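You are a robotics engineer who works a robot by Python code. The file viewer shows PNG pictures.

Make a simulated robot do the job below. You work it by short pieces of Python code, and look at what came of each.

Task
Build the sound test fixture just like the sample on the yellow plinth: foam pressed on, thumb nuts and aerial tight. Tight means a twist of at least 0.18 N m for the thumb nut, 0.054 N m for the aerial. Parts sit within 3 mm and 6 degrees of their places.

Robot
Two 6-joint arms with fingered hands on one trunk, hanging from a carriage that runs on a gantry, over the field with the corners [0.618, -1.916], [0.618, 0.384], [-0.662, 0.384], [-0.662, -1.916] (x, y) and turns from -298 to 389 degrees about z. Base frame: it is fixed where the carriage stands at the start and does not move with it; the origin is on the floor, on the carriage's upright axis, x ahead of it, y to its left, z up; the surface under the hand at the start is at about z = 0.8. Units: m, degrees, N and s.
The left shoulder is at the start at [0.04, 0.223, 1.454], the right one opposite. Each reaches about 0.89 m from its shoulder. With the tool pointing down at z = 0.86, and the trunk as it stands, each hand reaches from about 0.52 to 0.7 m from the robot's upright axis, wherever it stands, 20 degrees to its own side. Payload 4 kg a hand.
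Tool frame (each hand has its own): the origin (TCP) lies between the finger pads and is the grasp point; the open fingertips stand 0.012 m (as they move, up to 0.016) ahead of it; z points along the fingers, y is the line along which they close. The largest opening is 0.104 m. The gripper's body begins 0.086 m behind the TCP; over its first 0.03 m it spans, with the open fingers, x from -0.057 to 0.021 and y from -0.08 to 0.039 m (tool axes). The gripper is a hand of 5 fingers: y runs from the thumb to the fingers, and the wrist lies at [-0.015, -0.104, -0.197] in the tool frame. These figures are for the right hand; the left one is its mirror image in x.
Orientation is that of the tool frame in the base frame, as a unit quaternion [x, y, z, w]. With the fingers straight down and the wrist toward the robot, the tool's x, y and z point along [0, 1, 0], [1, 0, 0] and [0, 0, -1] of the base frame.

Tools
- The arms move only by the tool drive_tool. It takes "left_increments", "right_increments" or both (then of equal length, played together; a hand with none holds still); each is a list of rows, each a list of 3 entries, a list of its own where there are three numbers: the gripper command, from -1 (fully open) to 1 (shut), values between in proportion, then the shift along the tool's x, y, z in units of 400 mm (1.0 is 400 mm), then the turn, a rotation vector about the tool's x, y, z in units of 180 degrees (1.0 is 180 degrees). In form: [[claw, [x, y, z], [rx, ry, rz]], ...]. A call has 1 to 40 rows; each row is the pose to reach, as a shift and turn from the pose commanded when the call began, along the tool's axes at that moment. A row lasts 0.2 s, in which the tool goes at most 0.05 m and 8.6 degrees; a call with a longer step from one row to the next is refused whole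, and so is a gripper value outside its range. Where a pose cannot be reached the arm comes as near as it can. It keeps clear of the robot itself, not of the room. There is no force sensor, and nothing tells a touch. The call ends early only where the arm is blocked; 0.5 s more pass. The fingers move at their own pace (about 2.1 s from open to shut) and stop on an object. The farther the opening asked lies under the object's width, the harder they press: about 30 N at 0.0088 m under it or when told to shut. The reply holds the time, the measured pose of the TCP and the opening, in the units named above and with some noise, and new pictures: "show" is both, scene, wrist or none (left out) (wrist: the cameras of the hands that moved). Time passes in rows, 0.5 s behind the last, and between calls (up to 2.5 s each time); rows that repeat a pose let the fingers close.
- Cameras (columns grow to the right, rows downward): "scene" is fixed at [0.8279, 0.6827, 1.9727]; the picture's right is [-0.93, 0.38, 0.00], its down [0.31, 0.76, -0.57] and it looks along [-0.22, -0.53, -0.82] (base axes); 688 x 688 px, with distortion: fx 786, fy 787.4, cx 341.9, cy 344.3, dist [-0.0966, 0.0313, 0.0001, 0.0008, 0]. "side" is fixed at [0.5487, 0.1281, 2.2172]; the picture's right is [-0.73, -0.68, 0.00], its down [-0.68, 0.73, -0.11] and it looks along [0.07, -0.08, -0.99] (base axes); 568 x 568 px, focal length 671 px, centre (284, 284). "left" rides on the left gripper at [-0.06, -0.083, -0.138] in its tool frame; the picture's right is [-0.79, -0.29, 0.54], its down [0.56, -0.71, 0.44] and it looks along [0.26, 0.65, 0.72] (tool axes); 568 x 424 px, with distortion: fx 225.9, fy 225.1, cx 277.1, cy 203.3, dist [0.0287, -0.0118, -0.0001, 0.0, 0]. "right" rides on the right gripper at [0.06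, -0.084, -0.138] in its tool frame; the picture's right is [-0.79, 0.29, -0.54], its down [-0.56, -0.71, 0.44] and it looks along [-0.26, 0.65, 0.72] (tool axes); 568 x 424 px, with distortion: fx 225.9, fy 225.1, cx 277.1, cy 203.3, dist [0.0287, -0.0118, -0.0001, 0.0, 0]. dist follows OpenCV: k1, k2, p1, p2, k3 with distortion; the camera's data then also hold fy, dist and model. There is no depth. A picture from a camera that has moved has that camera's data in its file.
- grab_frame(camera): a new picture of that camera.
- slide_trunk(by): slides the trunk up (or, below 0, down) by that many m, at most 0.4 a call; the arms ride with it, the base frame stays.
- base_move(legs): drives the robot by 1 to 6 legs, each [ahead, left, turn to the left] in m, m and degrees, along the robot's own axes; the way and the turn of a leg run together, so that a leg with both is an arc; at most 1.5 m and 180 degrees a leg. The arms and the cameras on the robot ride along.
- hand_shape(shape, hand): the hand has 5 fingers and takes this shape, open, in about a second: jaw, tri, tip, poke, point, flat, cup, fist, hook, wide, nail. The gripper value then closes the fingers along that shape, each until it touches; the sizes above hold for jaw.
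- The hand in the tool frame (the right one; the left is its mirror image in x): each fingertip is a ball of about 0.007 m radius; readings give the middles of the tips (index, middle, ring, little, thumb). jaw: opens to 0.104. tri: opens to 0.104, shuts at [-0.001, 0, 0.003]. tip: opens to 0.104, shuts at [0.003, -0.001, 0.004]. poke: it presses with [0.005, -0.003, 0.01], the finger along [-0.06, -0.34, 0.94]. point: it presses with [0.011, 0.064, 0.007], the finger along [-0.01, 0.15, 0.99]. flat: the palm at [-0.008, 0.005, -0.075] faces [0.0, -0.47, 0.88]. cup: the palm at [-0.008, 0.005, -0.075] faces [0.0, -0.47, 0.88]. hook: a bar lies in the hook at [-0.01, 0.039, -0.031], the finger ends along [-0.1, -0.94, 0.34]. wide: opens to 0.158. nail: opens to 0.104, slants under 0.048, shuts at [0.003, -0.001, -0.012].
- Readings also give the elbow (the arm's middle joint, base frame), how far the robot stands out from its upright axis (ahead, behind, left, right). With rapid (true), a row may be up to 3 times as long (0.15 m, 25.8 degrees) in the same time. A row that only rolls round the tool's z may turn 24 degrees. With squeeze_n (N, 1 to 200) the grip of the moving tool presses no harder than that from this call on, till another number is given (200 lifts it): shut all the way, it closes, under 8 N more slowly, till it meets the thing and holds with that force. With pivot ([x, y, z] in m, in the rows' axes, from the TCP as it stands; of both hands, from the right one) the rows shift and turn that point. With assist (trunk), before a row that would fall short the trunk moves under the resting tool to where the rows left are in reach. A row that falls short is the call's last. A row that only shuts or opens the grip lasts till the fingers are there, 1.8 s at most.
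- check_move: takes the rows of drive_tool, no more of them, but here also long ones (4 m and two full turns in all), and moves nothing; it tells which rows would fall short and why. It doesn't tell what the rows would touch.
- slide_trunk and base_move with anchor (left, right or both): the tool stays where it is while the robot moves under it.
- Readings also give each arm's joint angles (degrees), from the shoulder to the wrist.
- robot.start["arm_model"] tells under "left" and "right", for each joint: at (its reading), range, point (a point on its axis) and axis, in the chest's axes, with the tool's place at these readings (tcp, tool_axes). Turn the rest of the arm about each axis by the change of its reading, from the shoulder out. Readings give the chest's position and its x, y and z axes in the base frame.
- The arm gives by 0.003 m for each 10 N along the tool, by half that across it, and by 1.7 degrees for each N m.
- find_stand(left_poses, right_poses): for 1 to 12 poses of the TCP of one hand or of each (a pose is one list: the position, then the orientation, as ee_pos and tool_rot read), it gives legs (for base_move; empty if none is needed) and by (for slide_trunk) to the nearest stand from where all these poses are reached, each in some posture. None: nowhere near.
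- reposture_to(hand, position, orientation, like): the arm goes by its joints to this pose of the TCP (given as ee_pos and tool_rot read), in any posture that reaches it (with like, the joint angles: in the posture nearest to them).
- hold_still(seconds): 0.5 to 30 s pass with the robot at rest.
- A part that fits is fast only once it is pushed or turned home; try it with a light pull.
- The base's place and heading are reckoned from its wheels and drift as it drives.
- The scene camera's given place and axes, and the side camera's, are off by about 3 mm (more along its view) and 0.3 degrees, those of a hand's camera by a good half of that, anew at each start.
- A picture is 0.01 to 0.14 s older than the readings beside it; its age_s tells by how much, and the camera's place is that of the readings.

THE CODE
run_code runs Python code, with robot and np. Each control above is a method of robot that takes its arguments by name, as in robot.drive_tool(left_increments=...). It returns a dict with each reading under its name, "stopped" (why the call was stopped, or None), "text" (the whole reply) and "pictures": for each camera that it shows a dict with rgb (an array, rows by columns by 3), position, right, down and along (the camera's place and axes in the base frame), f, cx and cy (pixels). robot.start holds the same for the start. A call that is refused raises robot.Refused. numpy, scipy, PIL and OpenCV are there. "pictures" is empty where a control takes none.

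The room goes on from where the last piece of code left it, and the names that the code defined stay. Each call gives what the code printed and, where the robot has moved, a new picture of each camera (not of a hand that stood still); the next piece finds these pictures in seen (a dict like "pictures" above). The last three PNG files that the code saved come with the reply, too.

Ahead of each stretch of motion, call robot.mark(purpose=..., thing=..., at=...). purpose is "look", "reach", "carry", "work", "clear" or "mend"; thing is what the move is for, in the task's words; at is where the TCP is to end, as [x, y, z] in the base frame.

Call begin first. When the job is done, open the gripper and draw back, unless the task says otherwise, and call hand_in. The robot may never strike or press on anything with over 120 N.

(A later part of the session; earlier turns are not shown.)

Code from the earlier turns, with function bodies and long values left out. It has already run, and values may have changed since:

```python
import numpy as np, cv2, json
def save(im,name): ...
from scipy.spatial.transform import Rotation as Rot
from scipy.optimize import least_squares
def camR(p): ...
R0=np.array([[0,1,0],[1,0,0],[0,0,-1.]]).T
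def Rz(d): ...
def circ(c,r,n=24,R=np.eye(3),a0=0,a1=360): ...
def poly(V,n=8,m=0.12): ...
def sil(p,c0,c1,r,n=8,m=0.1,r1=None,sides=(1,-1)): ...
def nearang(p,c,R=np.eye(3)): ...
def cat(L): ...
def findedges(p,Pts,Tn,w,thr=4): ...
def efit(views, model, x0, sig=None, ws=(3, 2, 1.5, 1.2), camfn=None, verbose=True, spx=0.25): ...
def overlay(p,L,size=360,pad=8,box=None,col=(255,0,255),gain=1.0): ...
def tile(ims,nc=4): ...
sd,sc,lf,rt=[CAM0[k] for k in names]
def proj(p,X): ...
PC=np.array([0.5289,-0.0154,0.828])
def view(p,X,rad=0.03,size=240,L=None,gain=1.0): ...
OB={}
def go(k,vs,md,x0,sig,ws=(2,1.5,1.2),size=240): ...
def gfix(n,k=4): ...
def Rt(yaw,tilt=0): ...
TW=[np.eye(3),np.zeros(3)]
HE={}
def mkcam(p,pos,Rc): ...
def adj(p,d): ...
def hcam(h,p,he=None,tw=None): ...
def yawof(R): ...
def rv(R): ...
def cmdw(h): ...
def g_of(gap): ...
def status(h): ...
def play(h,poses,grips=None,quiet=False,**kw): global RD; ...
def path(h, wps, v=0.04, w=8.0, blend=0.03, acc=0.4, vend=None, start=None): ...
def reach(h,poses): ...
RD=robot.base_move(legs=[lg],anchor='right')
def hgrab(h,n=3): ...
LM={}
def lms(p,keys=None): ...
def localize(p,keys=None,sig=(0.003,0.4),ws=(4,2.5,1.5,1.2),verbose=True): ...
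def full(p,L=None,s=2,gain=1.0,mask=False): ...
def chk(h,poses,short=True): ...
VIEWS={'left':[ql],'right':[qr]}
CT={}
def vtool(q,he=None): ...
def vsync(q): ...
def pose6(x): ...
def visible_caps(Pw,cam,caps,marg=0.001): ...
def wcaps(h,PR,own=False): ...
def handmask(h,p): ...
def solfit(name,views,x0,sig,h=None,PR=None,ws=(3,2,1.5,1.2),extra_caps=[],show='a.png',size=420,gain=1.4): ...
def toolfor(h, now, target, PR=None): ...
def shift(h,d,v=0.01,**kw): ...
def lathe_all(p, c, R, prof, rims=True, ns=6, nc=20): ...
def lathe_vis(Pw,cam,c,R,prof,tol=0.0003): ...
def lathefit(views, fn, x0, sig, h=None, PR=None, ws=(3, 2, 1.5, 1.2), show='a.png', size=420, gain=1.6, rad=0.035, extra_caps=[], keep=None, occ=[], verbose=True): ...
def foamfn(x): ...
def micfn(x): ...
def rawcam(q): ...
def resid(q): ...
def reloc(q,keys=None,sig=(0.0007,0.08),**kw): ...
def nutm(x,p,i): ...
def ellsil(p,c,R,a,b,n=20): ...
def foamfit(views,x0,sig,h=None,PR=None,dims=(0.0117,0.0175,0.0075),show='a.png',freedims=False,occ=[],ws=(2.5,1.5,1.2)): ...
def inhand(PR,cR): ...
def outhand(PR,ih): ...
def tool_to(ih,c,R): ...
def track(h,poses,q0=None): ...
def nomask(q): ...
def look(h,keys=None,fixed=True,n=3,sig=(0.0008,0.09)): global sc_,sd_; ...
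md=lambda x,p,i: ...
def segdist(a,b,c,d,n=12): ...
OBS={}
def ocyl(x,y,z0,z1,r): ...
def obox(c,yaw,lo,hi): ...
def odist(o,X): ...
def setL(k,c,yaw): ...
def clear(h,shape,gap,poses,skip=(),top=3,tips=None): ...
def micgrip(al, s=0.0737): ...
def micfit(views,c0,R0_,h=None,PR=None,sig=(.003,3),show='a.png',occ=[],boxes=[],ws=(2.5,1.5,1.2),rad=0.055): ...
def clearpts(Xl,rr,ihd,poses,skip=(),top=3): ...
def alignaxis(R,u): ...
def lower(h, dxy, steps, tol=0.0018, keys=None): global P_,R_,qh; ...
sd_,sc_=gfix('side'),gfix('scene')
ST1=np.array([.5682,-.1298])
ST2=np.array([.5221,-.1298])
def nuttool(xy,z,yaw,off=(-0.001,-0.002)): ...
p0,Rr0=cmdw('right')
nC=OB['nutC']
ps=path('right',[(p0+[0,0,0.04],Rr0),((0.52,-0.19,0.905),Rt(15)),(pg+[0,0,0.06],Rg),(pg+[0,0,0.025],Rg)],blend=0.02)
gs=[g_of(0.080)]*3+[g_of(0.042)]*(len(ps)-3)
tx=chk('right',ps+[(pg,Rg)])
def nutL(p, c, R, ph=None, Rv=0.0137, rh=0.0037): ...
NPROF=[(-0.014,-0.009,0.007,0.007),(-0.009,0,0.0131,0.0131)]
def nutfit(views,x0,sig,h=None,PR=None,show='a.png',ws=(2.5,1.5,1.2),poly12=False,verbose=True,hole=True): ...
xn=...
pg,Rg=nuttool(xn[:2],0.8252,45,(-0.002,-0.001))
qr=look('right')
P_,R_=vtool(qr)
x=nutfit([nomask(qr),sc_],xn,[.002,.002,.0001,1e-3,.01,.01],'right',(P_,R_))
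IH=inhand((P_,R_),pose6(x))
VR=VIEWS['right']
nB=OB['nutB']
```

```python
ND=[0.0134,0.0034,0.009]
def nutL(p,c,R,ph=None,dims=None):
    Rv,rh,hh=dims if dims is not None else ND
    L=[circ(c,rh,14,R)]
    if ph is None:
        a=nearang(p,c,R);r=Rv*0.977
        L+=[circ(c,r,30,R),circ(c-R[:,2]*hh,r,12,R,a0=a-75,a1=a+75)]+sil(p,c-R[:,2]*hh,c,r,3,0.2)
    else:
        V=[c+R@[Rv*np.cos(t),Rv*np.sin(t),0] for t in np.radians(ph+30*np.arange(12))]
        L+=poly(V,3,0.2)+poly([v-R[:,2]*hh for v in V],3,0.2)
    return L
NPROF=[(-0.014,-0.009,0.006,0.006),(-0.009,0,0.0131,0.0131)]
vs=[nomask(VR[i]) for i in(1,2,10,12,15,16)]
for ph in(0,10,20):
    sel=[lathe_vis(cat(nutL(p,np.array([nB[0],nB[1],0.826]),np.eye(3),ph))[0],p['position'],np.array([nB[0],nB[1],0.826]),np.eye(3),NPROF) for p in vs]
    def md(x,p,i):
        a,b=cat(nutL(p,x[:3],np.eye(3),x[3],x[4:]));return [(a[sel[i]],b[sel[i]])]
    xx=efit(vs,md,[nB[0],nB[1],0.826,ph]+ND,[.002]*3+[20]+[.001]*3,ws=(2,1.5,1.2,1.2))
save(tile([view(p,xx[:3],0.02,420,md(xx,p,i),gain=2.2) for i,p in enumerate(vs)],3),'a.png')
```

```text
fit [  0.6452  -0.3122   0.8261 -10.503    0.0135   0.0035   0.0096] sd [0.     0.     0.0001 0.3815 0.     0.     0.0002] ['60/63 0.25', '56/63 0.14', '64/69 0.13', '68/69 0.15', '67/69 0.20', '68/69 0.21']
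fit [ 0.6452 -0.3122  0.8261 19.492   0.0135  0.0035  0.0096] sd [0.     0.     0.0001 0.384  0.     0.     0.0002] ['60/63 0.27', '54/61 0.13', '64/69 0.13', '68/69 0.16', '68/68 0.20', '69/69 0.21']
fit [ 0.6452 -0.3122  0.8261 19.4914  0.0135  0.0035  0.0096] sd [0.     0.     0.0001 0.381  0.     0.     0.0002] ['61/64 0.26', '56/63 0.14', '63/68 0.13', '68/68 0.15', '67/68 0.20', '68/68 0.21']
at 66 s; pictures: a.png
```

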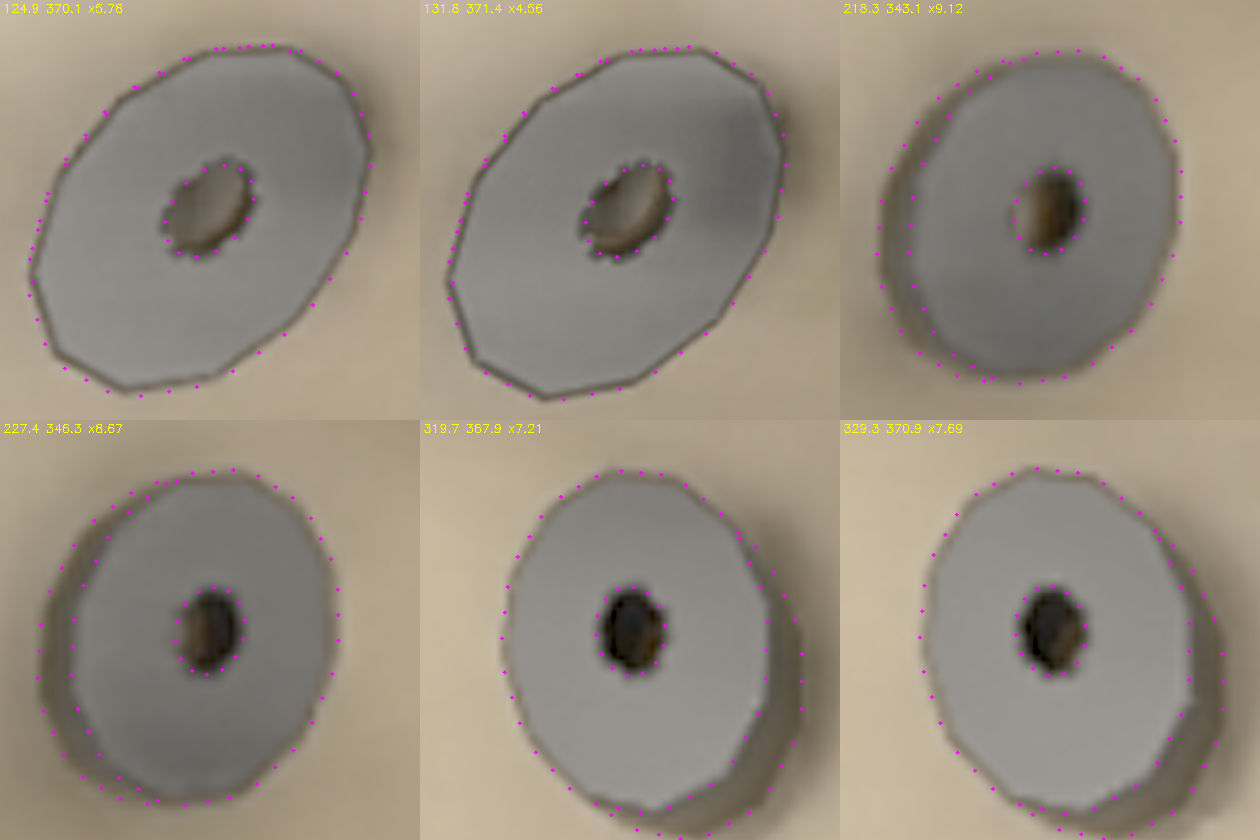

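```python
ND=[0.01346,0.0035,0.0095];NPROF=[(-0.014,-0.0095,0.006,0.006),(-0.0095,0,0.0129,0.0129)]
def freeloc(q,keys):
    L=lms(q,keys);Pts,Tn=cat(L);uv=proj(q,Pts);H,W=q['rgb'].shape[:2]
    ok=(uv[:,0]>4)&(uv[:,0]<W-5)&(uv[:,1]>4)&(uv[:,1]<H-5)&np.isfinite(uv[:,0]);Pts,Tn=Pts[ok],Tn[ok]
    cf=lambda x,p,i:adj(p,np.r_[x[:3],np.radians(x[3:])])
    x=efit([q],lambda x,p,i:[(Pts,Tn)],np.zeros(6),[0.004]*3+[0.6]*3,ws=(1.5,1.2),camfn=cf,verbose=False)
    f=cf(x,q,0);u,n,wt=findedges(f,Pts,Tn,1.2);e=((proj(f,Pts)-u)*n).sum(1);wt=wt*(np.abs(e)<0.5)
    J=np.stack([((proj(adj(f,np.eye(6)[k]*1e-5),Pts)-proj(f,Pts))*n).sum(1)/1e-5 for k in range(6)],1)*wt[:,None]
    Cv=np.linalg.inv(J.T@J/0.7**2+np.diag([1/0.01**2]*3+[1/0.02**2]*3))
    return f,Cv
def calib(h,qs,keys,fitHE=True,fitTW=True):
    fl=[freeloc(q,keys) for q in qs]
    def unpack(z): return HE[h]+z[:6],(Rz(np.degrees(z[9]))@TW[0],PC+Rz(np.degrees(z[9]))@(TW[1]-PC)+z[6:9])
    def rs(z,white=True):
        he,tw=unpack(z);out=[]
        for q,(f,Cv) in zip(qs,fl):
            p=hcam(h,q['raw'],he,tw);e=np.r_[f['position']-p['position'],Rot.from_matrix(camR(f).T@camR(p)).as_rotvec()]
            out.append(np.linalg.solve(np.linalg.cholesky(Cv+np.diag([0.0006**2]*3+[np.radians(0.06)**2]*3)),e) if white else e)
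        if not white: return np.array(out)
        return np.concatenate(out+[z/np.array(([0.002]*3+[0.004]*3 if fitHE else [1e-6]*6)+([0.01]*2+[0.002,0.01] if fitTW else [1e-6]*4))])
    s=least_squares(rs,np.zeros(10),x_scale=1e-3,loss='soft_l1')
    print('dHE mm',(s.x[:3]*1e3).round(2),'deg',np.degrees(s.x[3:6]).round(3),'dTW',(s.x[6:9]*1e3).round(2),np.degrees(s.x[9]).round(3),'sd',(np.sqrt(np.diag(np.linalg.inv(s.jac.T@s.jac)))*1e3).round(2),'rms',np.sqrt(np.mean(rs(s.x)**2)).round(2),np.sqrt(np.mean(rs(0*s.x)**2)).round(2))
    return unpack(s.x),rs(s.x,False)*np.array([1e3]*3+[57.3]*3)
idx=[0,1,3,4,5,6,7,8,9,10,15,16,17,18,19,20,21,22,23,24,25,26]
(he,tw),E=calib('right',[VR[i] for i in idx],['plate','T','board','L1','L4','post1','nutA','nutB'])
print(np.c_[idx,E.round(2)])
save(full(VR[25],lms(VR[25])),'a.png')
```

```text
dHE mm [ 1.9  -1.28 -0.46] deg [-0.152  0.091  0.091] dTW [-1.54  0.78 -1.65] 0.202 sd [0.5  0.46 0.68 0.7  0.71 0.86 0.73 0.45 0.52 1.08] rms 1.0 1.23
[[ 0.   -0.41 -0.91 -1.47  0.01 -0.13  0.03]
 [ 1.   -1.21  0.91 -0.66 -0.02 -0.25  0.04]
 [ 3.    0.68 -0.25  0.64  0.05  0.02 -0.01]
 [ 4.   -0.13  0.6   0.65  0.04  0.04 -0.08]
 [ 5.   -0.2   0.39 -0.59 -0.02  0.1   0.04]
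 [ 6.    0.24 -0.84 -0.84  0.1   0.02 -0.05]
 [ 7.   -0.24  0.    0.11  0.12 -0.06 -0.06]
 [ 8.   -0.1   0.78  0.12  0.02 -0.06 -0.01]
 [ 9.   -0.58 -0.75 -0.17  0.04 -0.16 -0.04]
 [10.   -1.74  0.41 -0.65 -0.08 -0.32  0.07]
 [15.   -0.28 -0.23 -0.93  0.06 -0.27  0.01]
 [16.    0.23 -0.28  0.27 -0.02 -0.22  0.05]
 [17.   -0.35 -0.07  0.47 -0.13 -0.02 -0.  ]
 [18.    0.64  1.51 -0.52 -0.16  0.1  -0.13]
 [19.   -0.29  0.4  -0.9  -0.12  0.01 -0.1 ]
 [20.   -0.69  0.19 -0.29 -0.08 -0.04 -0.07]
 [21.    0.38 -1.18  0.92  0.    0.04 -0.02]
 [22.   -0.78 -0.02  0.75  0.03 -0.12  0.07]
 [23.    0.96  0.3   0.85  0.07  0.03 -0.02]
 [24.   -0.37 -0.26  0.16 -0.05  0.1   0.06]
 [25.    2.06 -0.04 -0.54 -0.01 -0.31  0.13]
 [26.    0.22  0.4  -0.69 -0.2  -0.24  0.13]]
at 66 s; pictures: a.png
```

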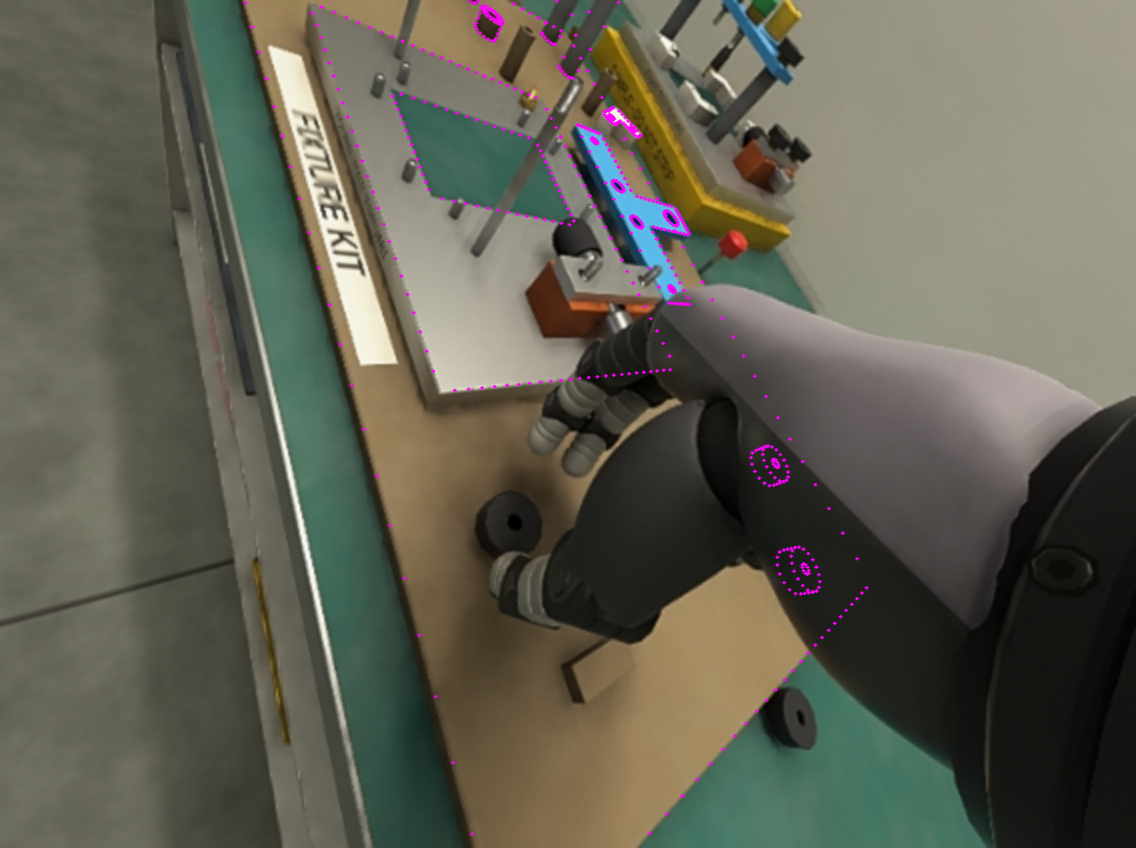

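```python
pp=np.array([q['tool'][1].T@(q['raw']['position']-q['tool'][0]) for q in VR]);print(pp.mean(0),pp.std(0),CT['right'][0])
rr=np.mean([camR(q['raw'])@q['tool'][1] for q in VR],0);U,_,Vt=np.linalg.svd(rr);print(rv((U@Vt)@CT['right'][1].T))
def toolcam(h,q,he,ct=None):
    p,Rc=ct or CT[h];return mkcam(q,p+Rc.T@he[:3],Rc@Rot.from_rotvec(Rc.T@he[3:]).as_matrix().T)
ims=[]
for q,tips in[(VR[8],[[0.0078,0.0284,0.0039],[-0.0098,0.028,0.0037],[0.0003,-0.0265,0.003]]),(VR[1],[[0.0096,0.0505,0.0037],[-0.0099,0.0508,0.0039],[0.0001,-0.0516,0.0024]])]:
    for hh,ct in[(HE['right'],CT['right']),(he,(pp.mean(0),U@Vt))]:
        tc=toolcam('right',q,hh,ct)
        L=[ellsil(tc,np.array(t),np.eye(3),0.007,0.007,30)[:2] for t in tips]
        ims.append(overlay(tc,L,600,pad=10,gain=1.5))
save(tile(ims,2),'a.png')
save(overlay(VR[25],[],900,box=(358,50,50),gain=1.4),'b.png')
```

```text
[ 0.0601 -0.0838 -0.1391] [0.001  0.0007 0.001 ] [ 0.0596 -0.0833 -0.1398]
[-0.0056  0.0141  0.0102]
at 66 s; pictures: a.png, b.png
```

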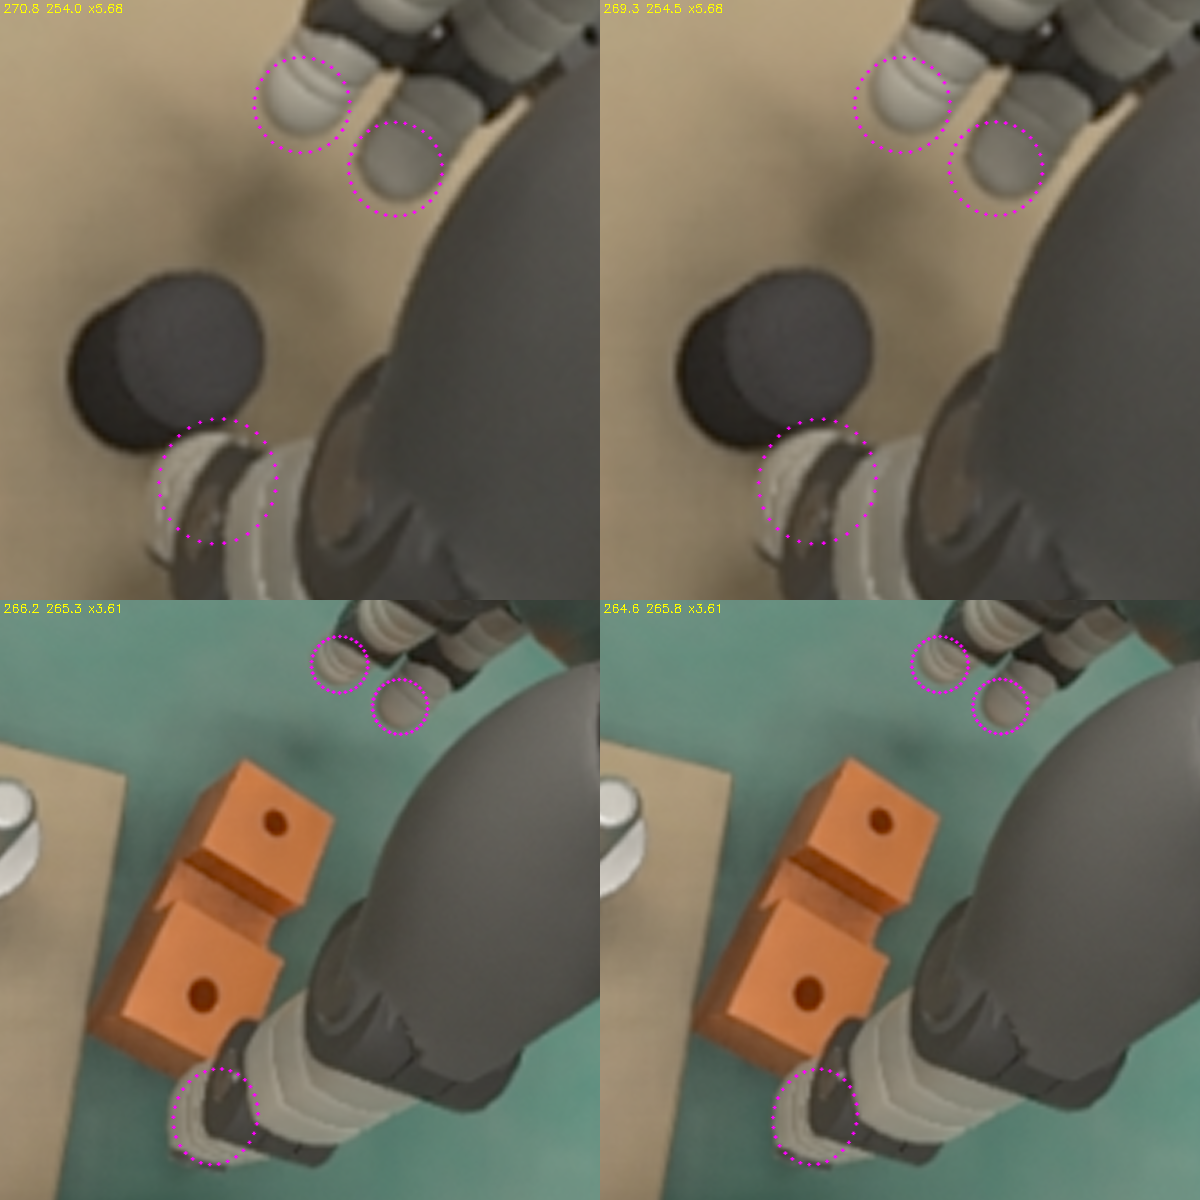

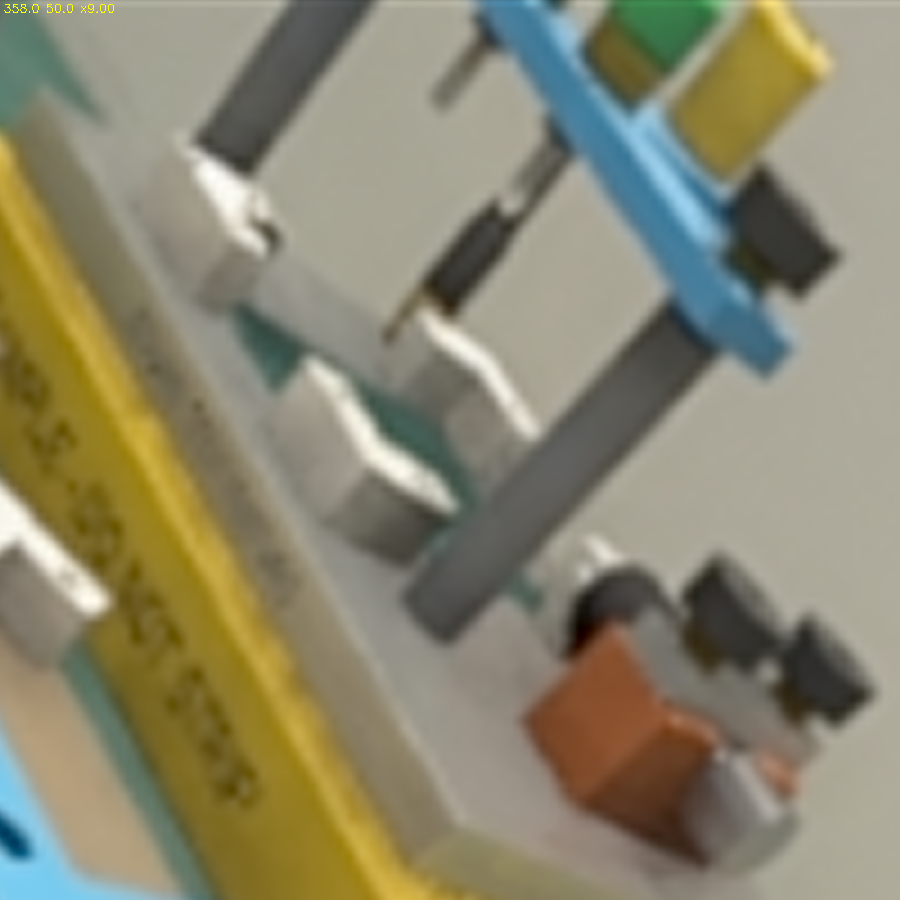

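```python
x=nutfit([nomask(qr)],[0.461,-0.23,0.8261,0,0,0],[.002,.002,.0001,1e-3,.01,.01],'right',(P_,R_),show='b.png')
IH=inhand((P_,R_),pose6(x));IH=(IH[0],R0.T);print(IH[0])
vsync(qr)
tg=tool_to(IH,np.r_[ST2,0.8925],Rz(92))
robot.mark(purpose='carry',thing='thumb nut',at=list(tg[0]-[0,0,0.006]))
p0,Rr0=cmdw('right')
ps=path('right',[(p0+[0,0,0.03],Rr0),((0.505,-0.185,0.91),Rt(75)),(tg[0]+[0,0,0.02],tg[1]),tg],blend=0.018)
print(len(ps),reach('right',ps),clear('right','tri',0.02,ps))
tx=chk('right',ps);print(tx)
if tx.startswith('every'):
    play('right',ps);print(RD['right_fingertips'])
    qr=look('right');P_,R_=vtool(qr);c,R=outhand((P_,R_),IH);print(c,R[:,2])
    x=nutfit([nomask(qr),sc_,sd_],np.r_[c,0,0,0],[.002,.002,.0005,1e-3,1,1],'right',(P_,R_))
    save(full(qr,lms(qr),mask=True),'b.png')
```

```text
fit [ 0.4622 -0.2295  0.8261  0.     -0.      0.0001] sd [0.0002 0.0002 0.0001 0.001  0.01   0.01  ] ['25/32 0.26']
[-0.0042  0.0009 -0.0016]
vision tool [ 0.4586 -0.2272  0.8245] yaw 44.88 z [-0.0007 -0.0005 -1.    ] | vis-cmd mm [ 0.72  0.97 -0.67] deg [-0.03  0.04 -0.12]
9 (np.float64(31.1), np.float64(8.3), array([ -6.,  24.,   0., 100.,  58., -77., -68.])) [('studLR', 6.3, 'idx2'), ('stud2', 10.4, 'mid0'), ('board', 15.9, 'mid0')]
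every row is in reach
right fingertips at the last pose, as now bent (base frame): [[0.509, -0.119, 0.889], [0.526, -0.115, 0.89], [0.542, -0.137, 0.953], [0.558, -0.139, 0.958], [0.517, -0.149, 0.891]]
right t=68.8 pos [ 0.5176 -0.1323  0.894 ] yaw 91.72 z-axis [ 0.004  -0.0019 -1.    ] | meas-cmd mm [-0.37 -1.45  3.1 ] deg [-0.11 -0.23 -0.28] gap 0.0185 stopped None
[[0.0068, 0.0128, 0.0041], [-0.0096, 0.0153, 0.003], [-0.0268, -0.0052, -0.0661], [-0.0434, -0.0076, -0.0711], [0.0007, -0.0179, 0.0019]]
loc dpos mm [ 0.55  0.84 -0.59] deg [-0.001 -0.121 -0.016] n 311 med 0.20
[ 0.521  -0.1313  0.8945] [-0.0072  0.0015  1.    ]
fit [ 0.5214 -0.1317  0.8947  0.     -0.5343 -0.0003] sd [0.0001 0.0003 0.0003 0.001  0.9361 0.9041] ['20/32 0.27', '10/13 0.19', '0/0 -1.00']
at 69 s; pictures: scene, right, side, a.png, b.png
```

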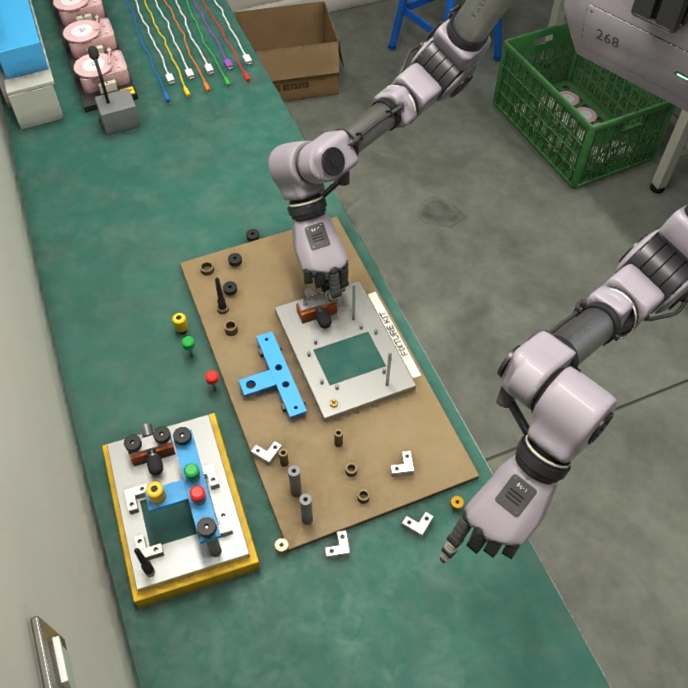

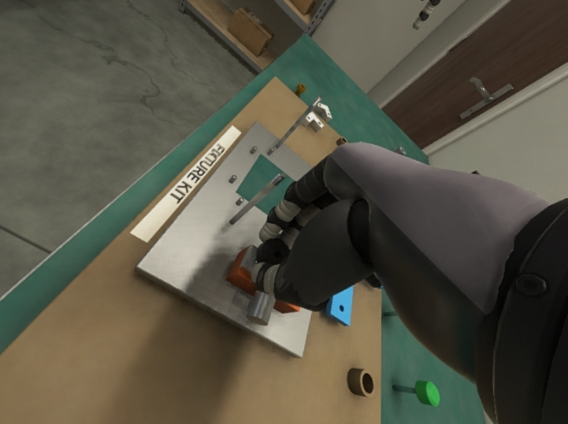

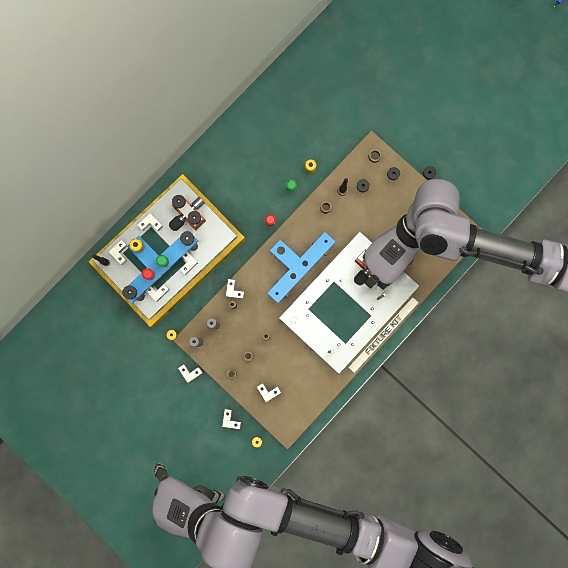

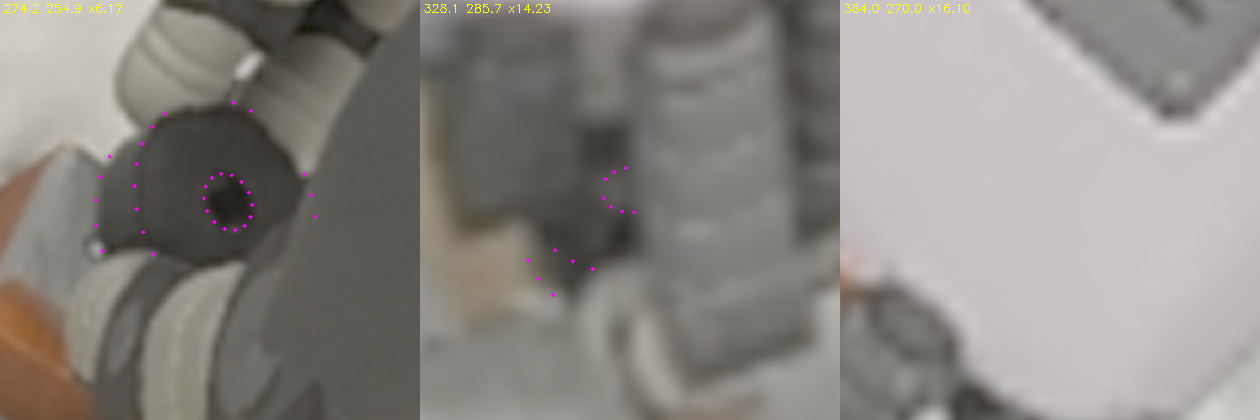

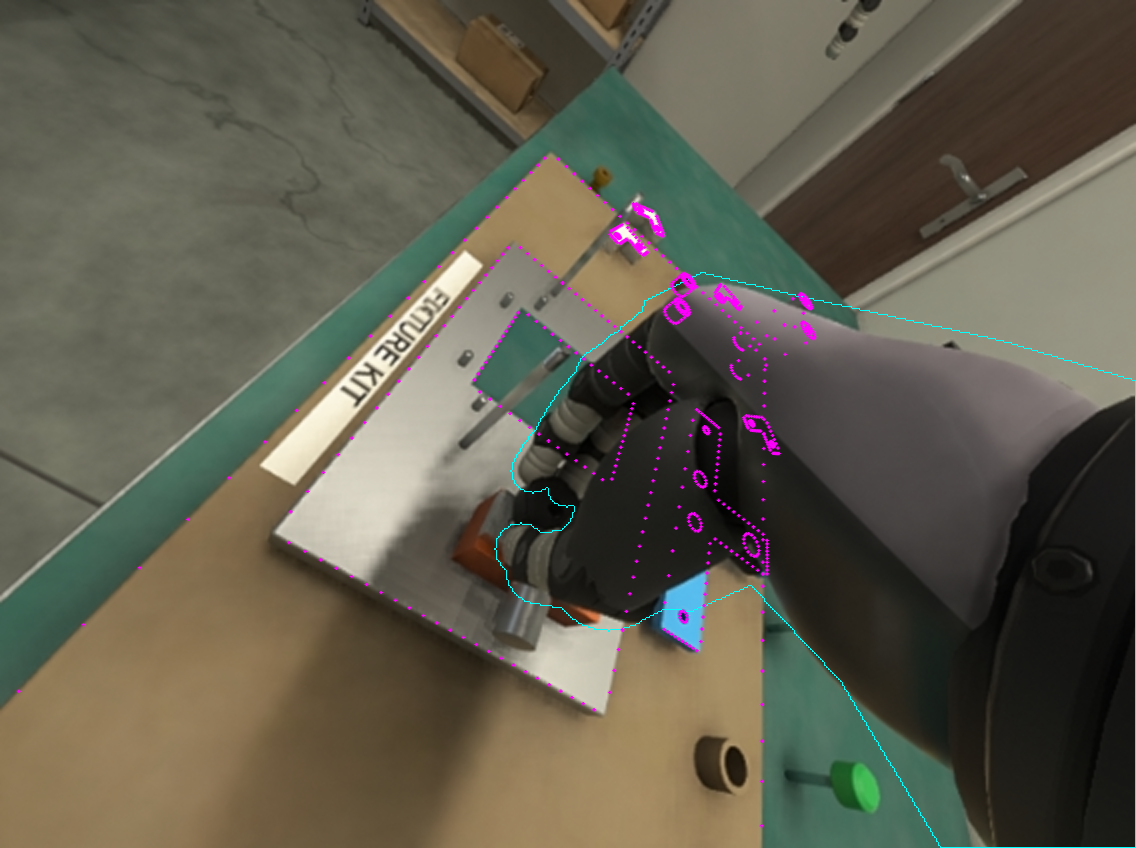

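```python
ims=[]
VR=VIEWS['right']
def studm(x,p,i,z0=0.8284): return sil(p,[x[0],x[1],z0+0.004],[x[0],x[1],x[2]-0.004],x[3],14,0.02)
go('studLR',[nomask(VR[i]) for i in(3,6,7,17,19,24,25,27)]+[sc],lambda x,p,i:studm(x,p,i)+([circ(x[:3],x[3]*0.85,8,a0=nearang(p,x[:3])+110,a1=nearang(p,x[:3])+250)] if i in(0,1,2,5) else []),[0.49,-0.0906,0.9255,0.003],[.002,.002,.003,.001])
go('studLL',[nomask(VR[i]) for i in(25,26,27)]+[lf,sc_,sd_],studm,[0.49,0.0594,0.9255,0.003],[.002,.002,.00001,.001])
save(tile(ims,5),'a.png');ims=[]
for k,xy in(('stud1',ST1),('stud2',ST2)):
    go(k,[nomask(VR[i]) for i in(0,8,9,20)]+[sc],lambda x,p,i:sil(p,[x[0],x[1],0.858],[x[0],x[1],x[2]-0.003],x[3],10,0.02)+[circ(x[:3],x[3]*0.6,5,a0=nearang(p,x[:3])+130,a1=nearang(p,x[:3])+230)],[xy[0],xy[1],0.8745,0.003],[.002,.002,.002,.001])
save(tile(ims,5),'b.png')
```

```text
studLR fit [ 0.4898 -0.0906  0.9247  0.0029] sd [0.     0.     0.0002 0.    ] ['36/36 0.12', '36/36 0.13', '27/36 0.16', '28/28 0.37', '28/28 0.29', '30/36 0.14', '28/28 0.32', '28/28 0.17', '28/28 0.24']
studLL fit [0.4897 0.0588 0.9255 0.0028] sd [0.0001 0.0002 0.     0.    ] ['8/28 0.15', '2/28 0.45', '25/28 0.06', '14/28 0.05', '28/28 0.12', '27/28 0.11']
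stud1 fit [ 0.5683 -0.1299  0.8756  0.0029] sd [0.0001 0.0001 0.0001 0.    ] ['25/25 0.26', '25/25 0.05', '23/25 0.07', '24/25 0.30', '25/25 0.15']
stud2 fit [ 0.5218 -0.1301  0.8756  0.003 ] sd [0.0001 0.0001 0.0002 0.    ] ['25/25 0.23', '24/25 0.11', '25/25 0.14', '22/25 0.30', '25/25 0.38']
at 69 s; pictures: a.png, b.png
```

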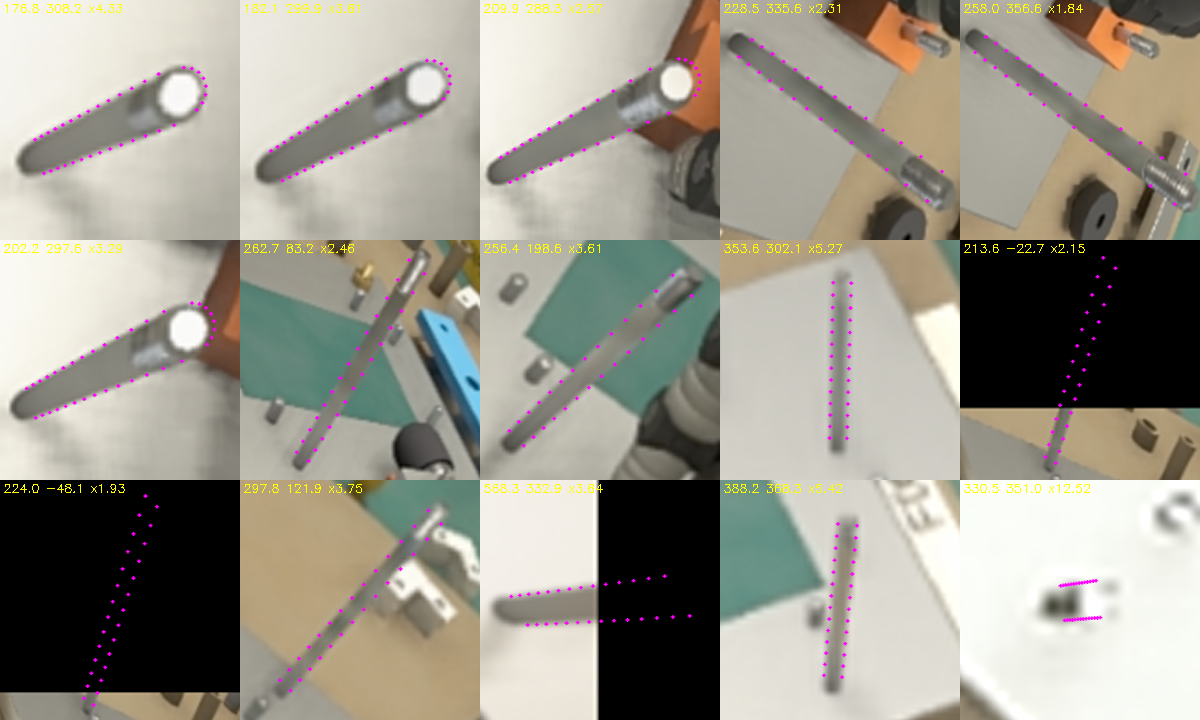

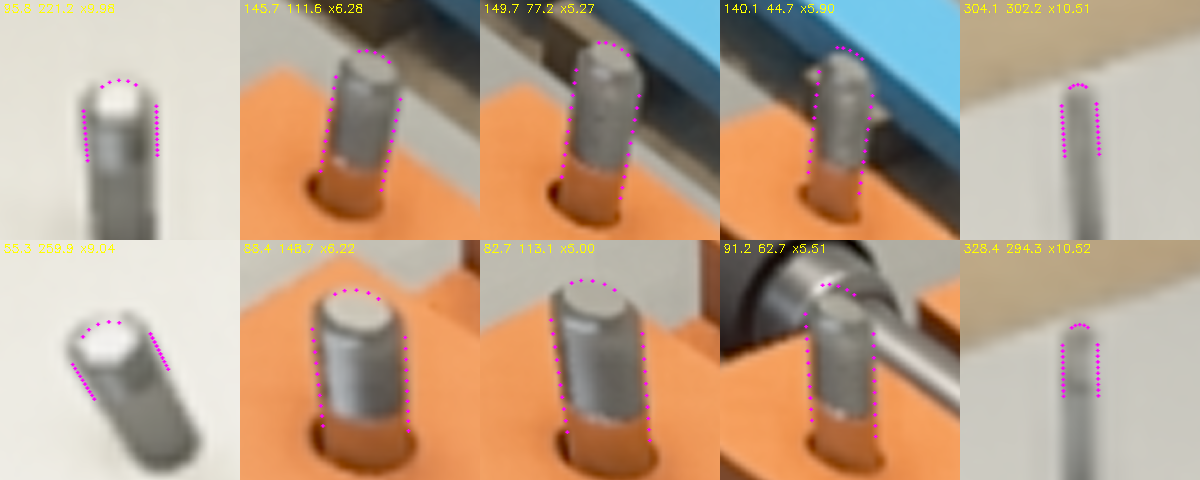

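```python
ST1=np.array([.5682,-.1299]);ST2=np.array([.5220,-.1300]);SLR=np.array([.4898,-.0906]);SLL=np.array([.4897,.0592])
LM['studLR']=lambda p:studm(np.r_[SLR,0.9245,0.0029],p,0);LM['studLL']=lambda p:studm(np.r_[SLL,0.9245,0.0029],p,0)
qr=reloc(qr,sig=(0.0012,0.12));P_,R_=vtool(qr)
x=nutfit([nomask(qr),sc_],np.r_[outhand((P_,R_),IH)[0],0,0,0],[.002,.002,.0003,1e-3,.5,.5],'right',(P_,R_),show=None)
c=0.5*(x[:3]+outhand((P_,R_),IH)[0]);IH=(inhand((P_,R_),(c,np.eye(3)))[0],IH[1]);print(c,IH[0])
vsync(qr)
tg=tool_to(IH,np.r_[ST2,0.8900],Rz(92))
p0,Rr0=cmdw('right')
play('right',path('right',[(tg[0],Rr0)],v=0.003))
qr=look('right',sig=(0.0012,0.12));P_,R_=vtool(qr);c,R=outhand((P_,R_),IH);print(c,R[:,2])
```

```text
loc dpos mm [ 0.61  0.82 -0.55] deg [-0.003 -0.112 -0.009] n 365 med 0.19
fit [ 0.5215 -0.1317  0.8946  0.     -0.1284 -0.0015] sd [0.0001 0.0002 0.0002 0.001  0.4936 0.4876] ['20/32 0.29', '11/13 0.19']
[ 0.5212 -0.1315  0.8945] [-0.0044  0.0008 -0.0016]
vision tool [ 0.5169 -0.1324  0.8929] yaw 91.82 z [ 0.0071 -0.0015 -1.    ] | vis-cmd mm [-1.11 -1.52  1.97] deg [-0.08 -0.41 -0.18]
right t=69.9 pos [ 0.5177 -0.1304  0.8885] yaw 91.72 z-axis [ 0.002 -0.002 -1.   ] | meas-cmd mm [0.08 0.49 0.15] deg [-0.03  0.29 -0.1 ] gap 0.0185 stopped None
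loc dpos mm [ 0.27 -0.06 -0.81] deg [-0.037 -0.107  0.012] n 368 med 0.18
[ 0.5219 -0.1295  0.8905] [-0.0056  0.0016  1.    ]
at 70 s; pictures: scene, right, side
```

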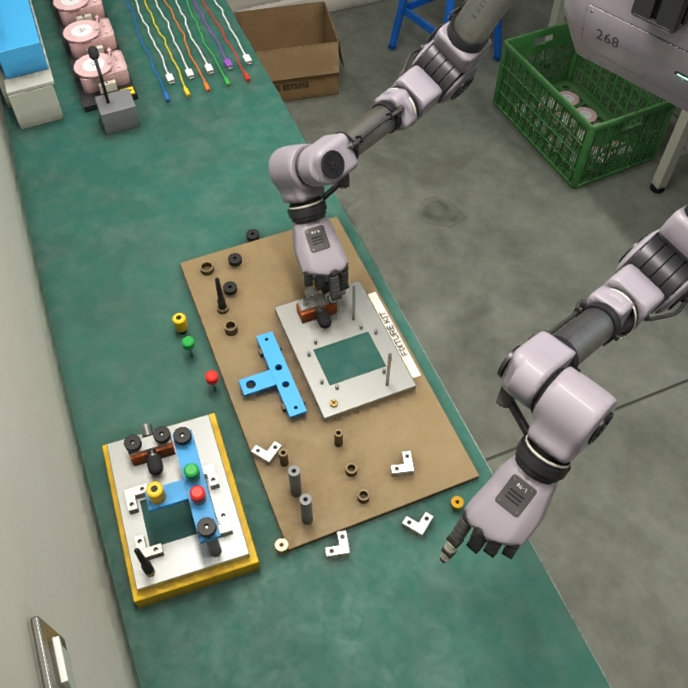

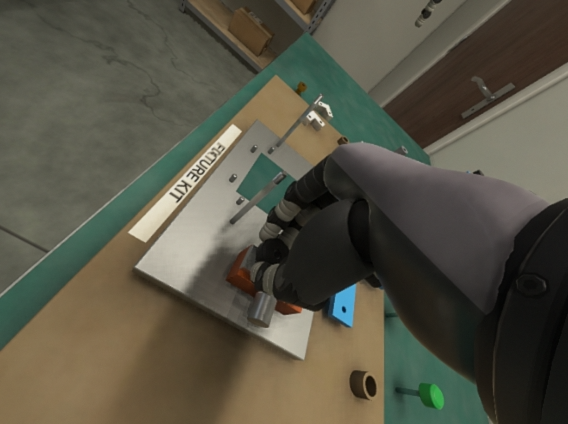

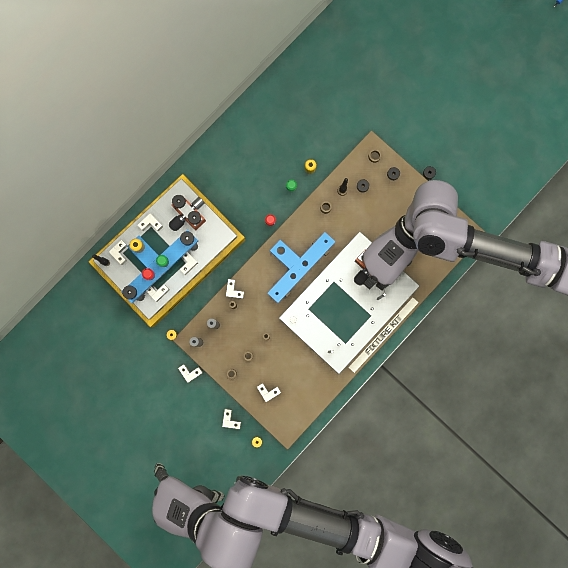

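```python
def look(h,keys=None,fixed=True,n=3,sig=(0.0012,0.12),verbose=False):
    global sd_,sc_
    p=hgrab(h,n);q=localize(p,keys,sig=sig,ws=(3,2,1.2),verbose=verbose);VIEWS[h].append(q)
    if fixed: sd_,sc_=gfix('side',n),gfix('scene',n)
    return q
ok=lower('right',(0.0,-0.0003),[(0.004,0.002),(0.0025,0.002),(0.0025,0.002)],tol=0.001)
qr=qh;sd_,sc_=gfix('side'),gfix('scene');c,R=outhand((P_,R_),IH);print(ok,c,RD['right_fingertips'])
x=nutfit([nomask(qr),sc_],np.r_[c,0,0,0],[.002,.002,.002,1e-3,2,2],'right',(P_,R_))
```

```text
down 4.0 lag 0.8 mm xy [0.3 0.9]
down 6.5 lag -0.3 mm xy [-0.2  0.6]
down 9.0 lag 0.4 mm xy [-0.2  0.3]
True [ 0.5217 -0.1291  0.8818] [[0.0068, 0.0128, 0.0041], [-0.0096, 0.0153, 0.003], [-0.0268, -0.0052, -0.0661], [-0.0434, -0.0076, -0.0711], [-0.0001, -0.0174, 0.0018]]
fit [ 0.521  -0.1303  0.881   0.      1.4062  1.6056] sd [0.0003 0.0005 0.0007 0.001  1.4936 1.368 ] ['12/32 0.35', '5/13 0.22']
at 73 s; pictures: scene, right, side, a.png
```

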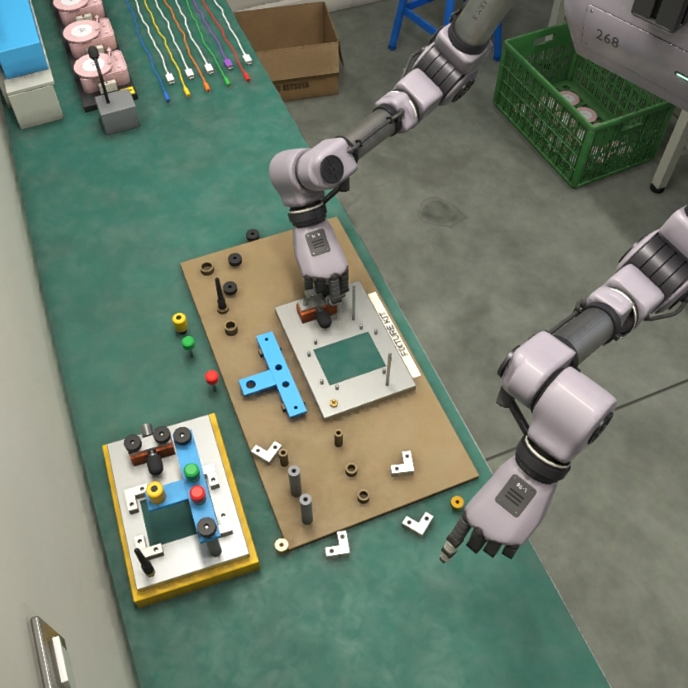

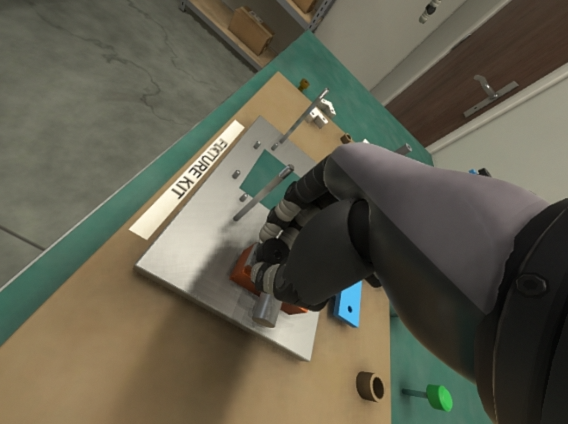

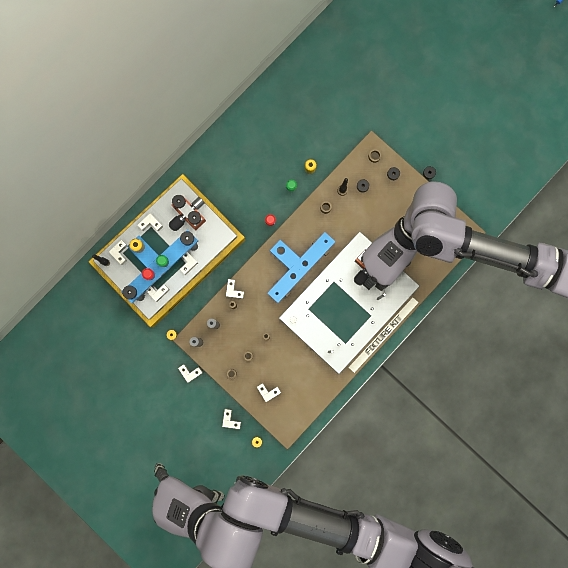

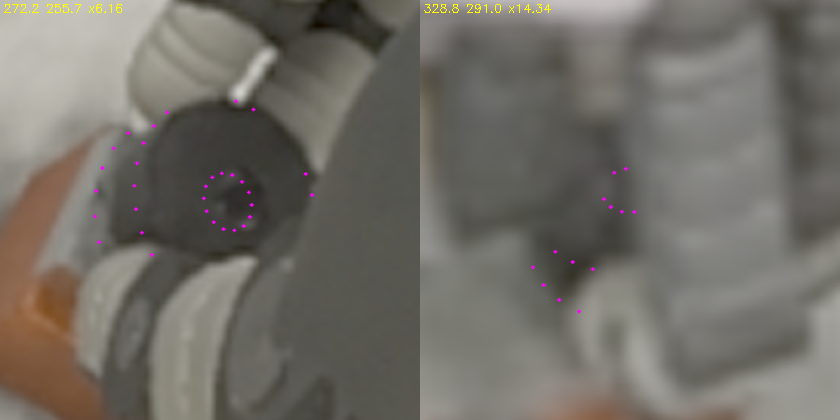

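```python
ok=lower('right',(0.0,0.0),[(0.002,0.002),(0.0015,0.002)],tol=0.001)
qr=qh;c,R=outhand((P_,R_),IH);print(ok,c,RD['right_fingertips']);status('right')
save(tile([overlay(q,[],450,box=(274,254,30),gain=2.2) for q in VIEWS['right'][-6:]],3),'a.png')
```

```text
down 2.0 lag 1.7 mm xy [0.2 0.1]
False [ 0.5219 -0.1291  0.8816] [[0.0068, 0.0128, 0.0041], [-0.0096, 0.0153, 0.003], [-0.0268, -0.0052, -0.0661], [-0.0434, -0.0076, -0.0711], [-0.0001, -0.0174, 0.0018]]
right t=73.2 pos [ 0.5182 -0.1294  0.8793] yaw 91.95 z-axis [ 0.002 -0.002 -1.   ] | meas-cmd mm [0.58 1.79 1.95] deg [-0.03  0.29  0.13] gap 0.0187 stopped None
at 73 s; pictures: scene, side, a.png
```

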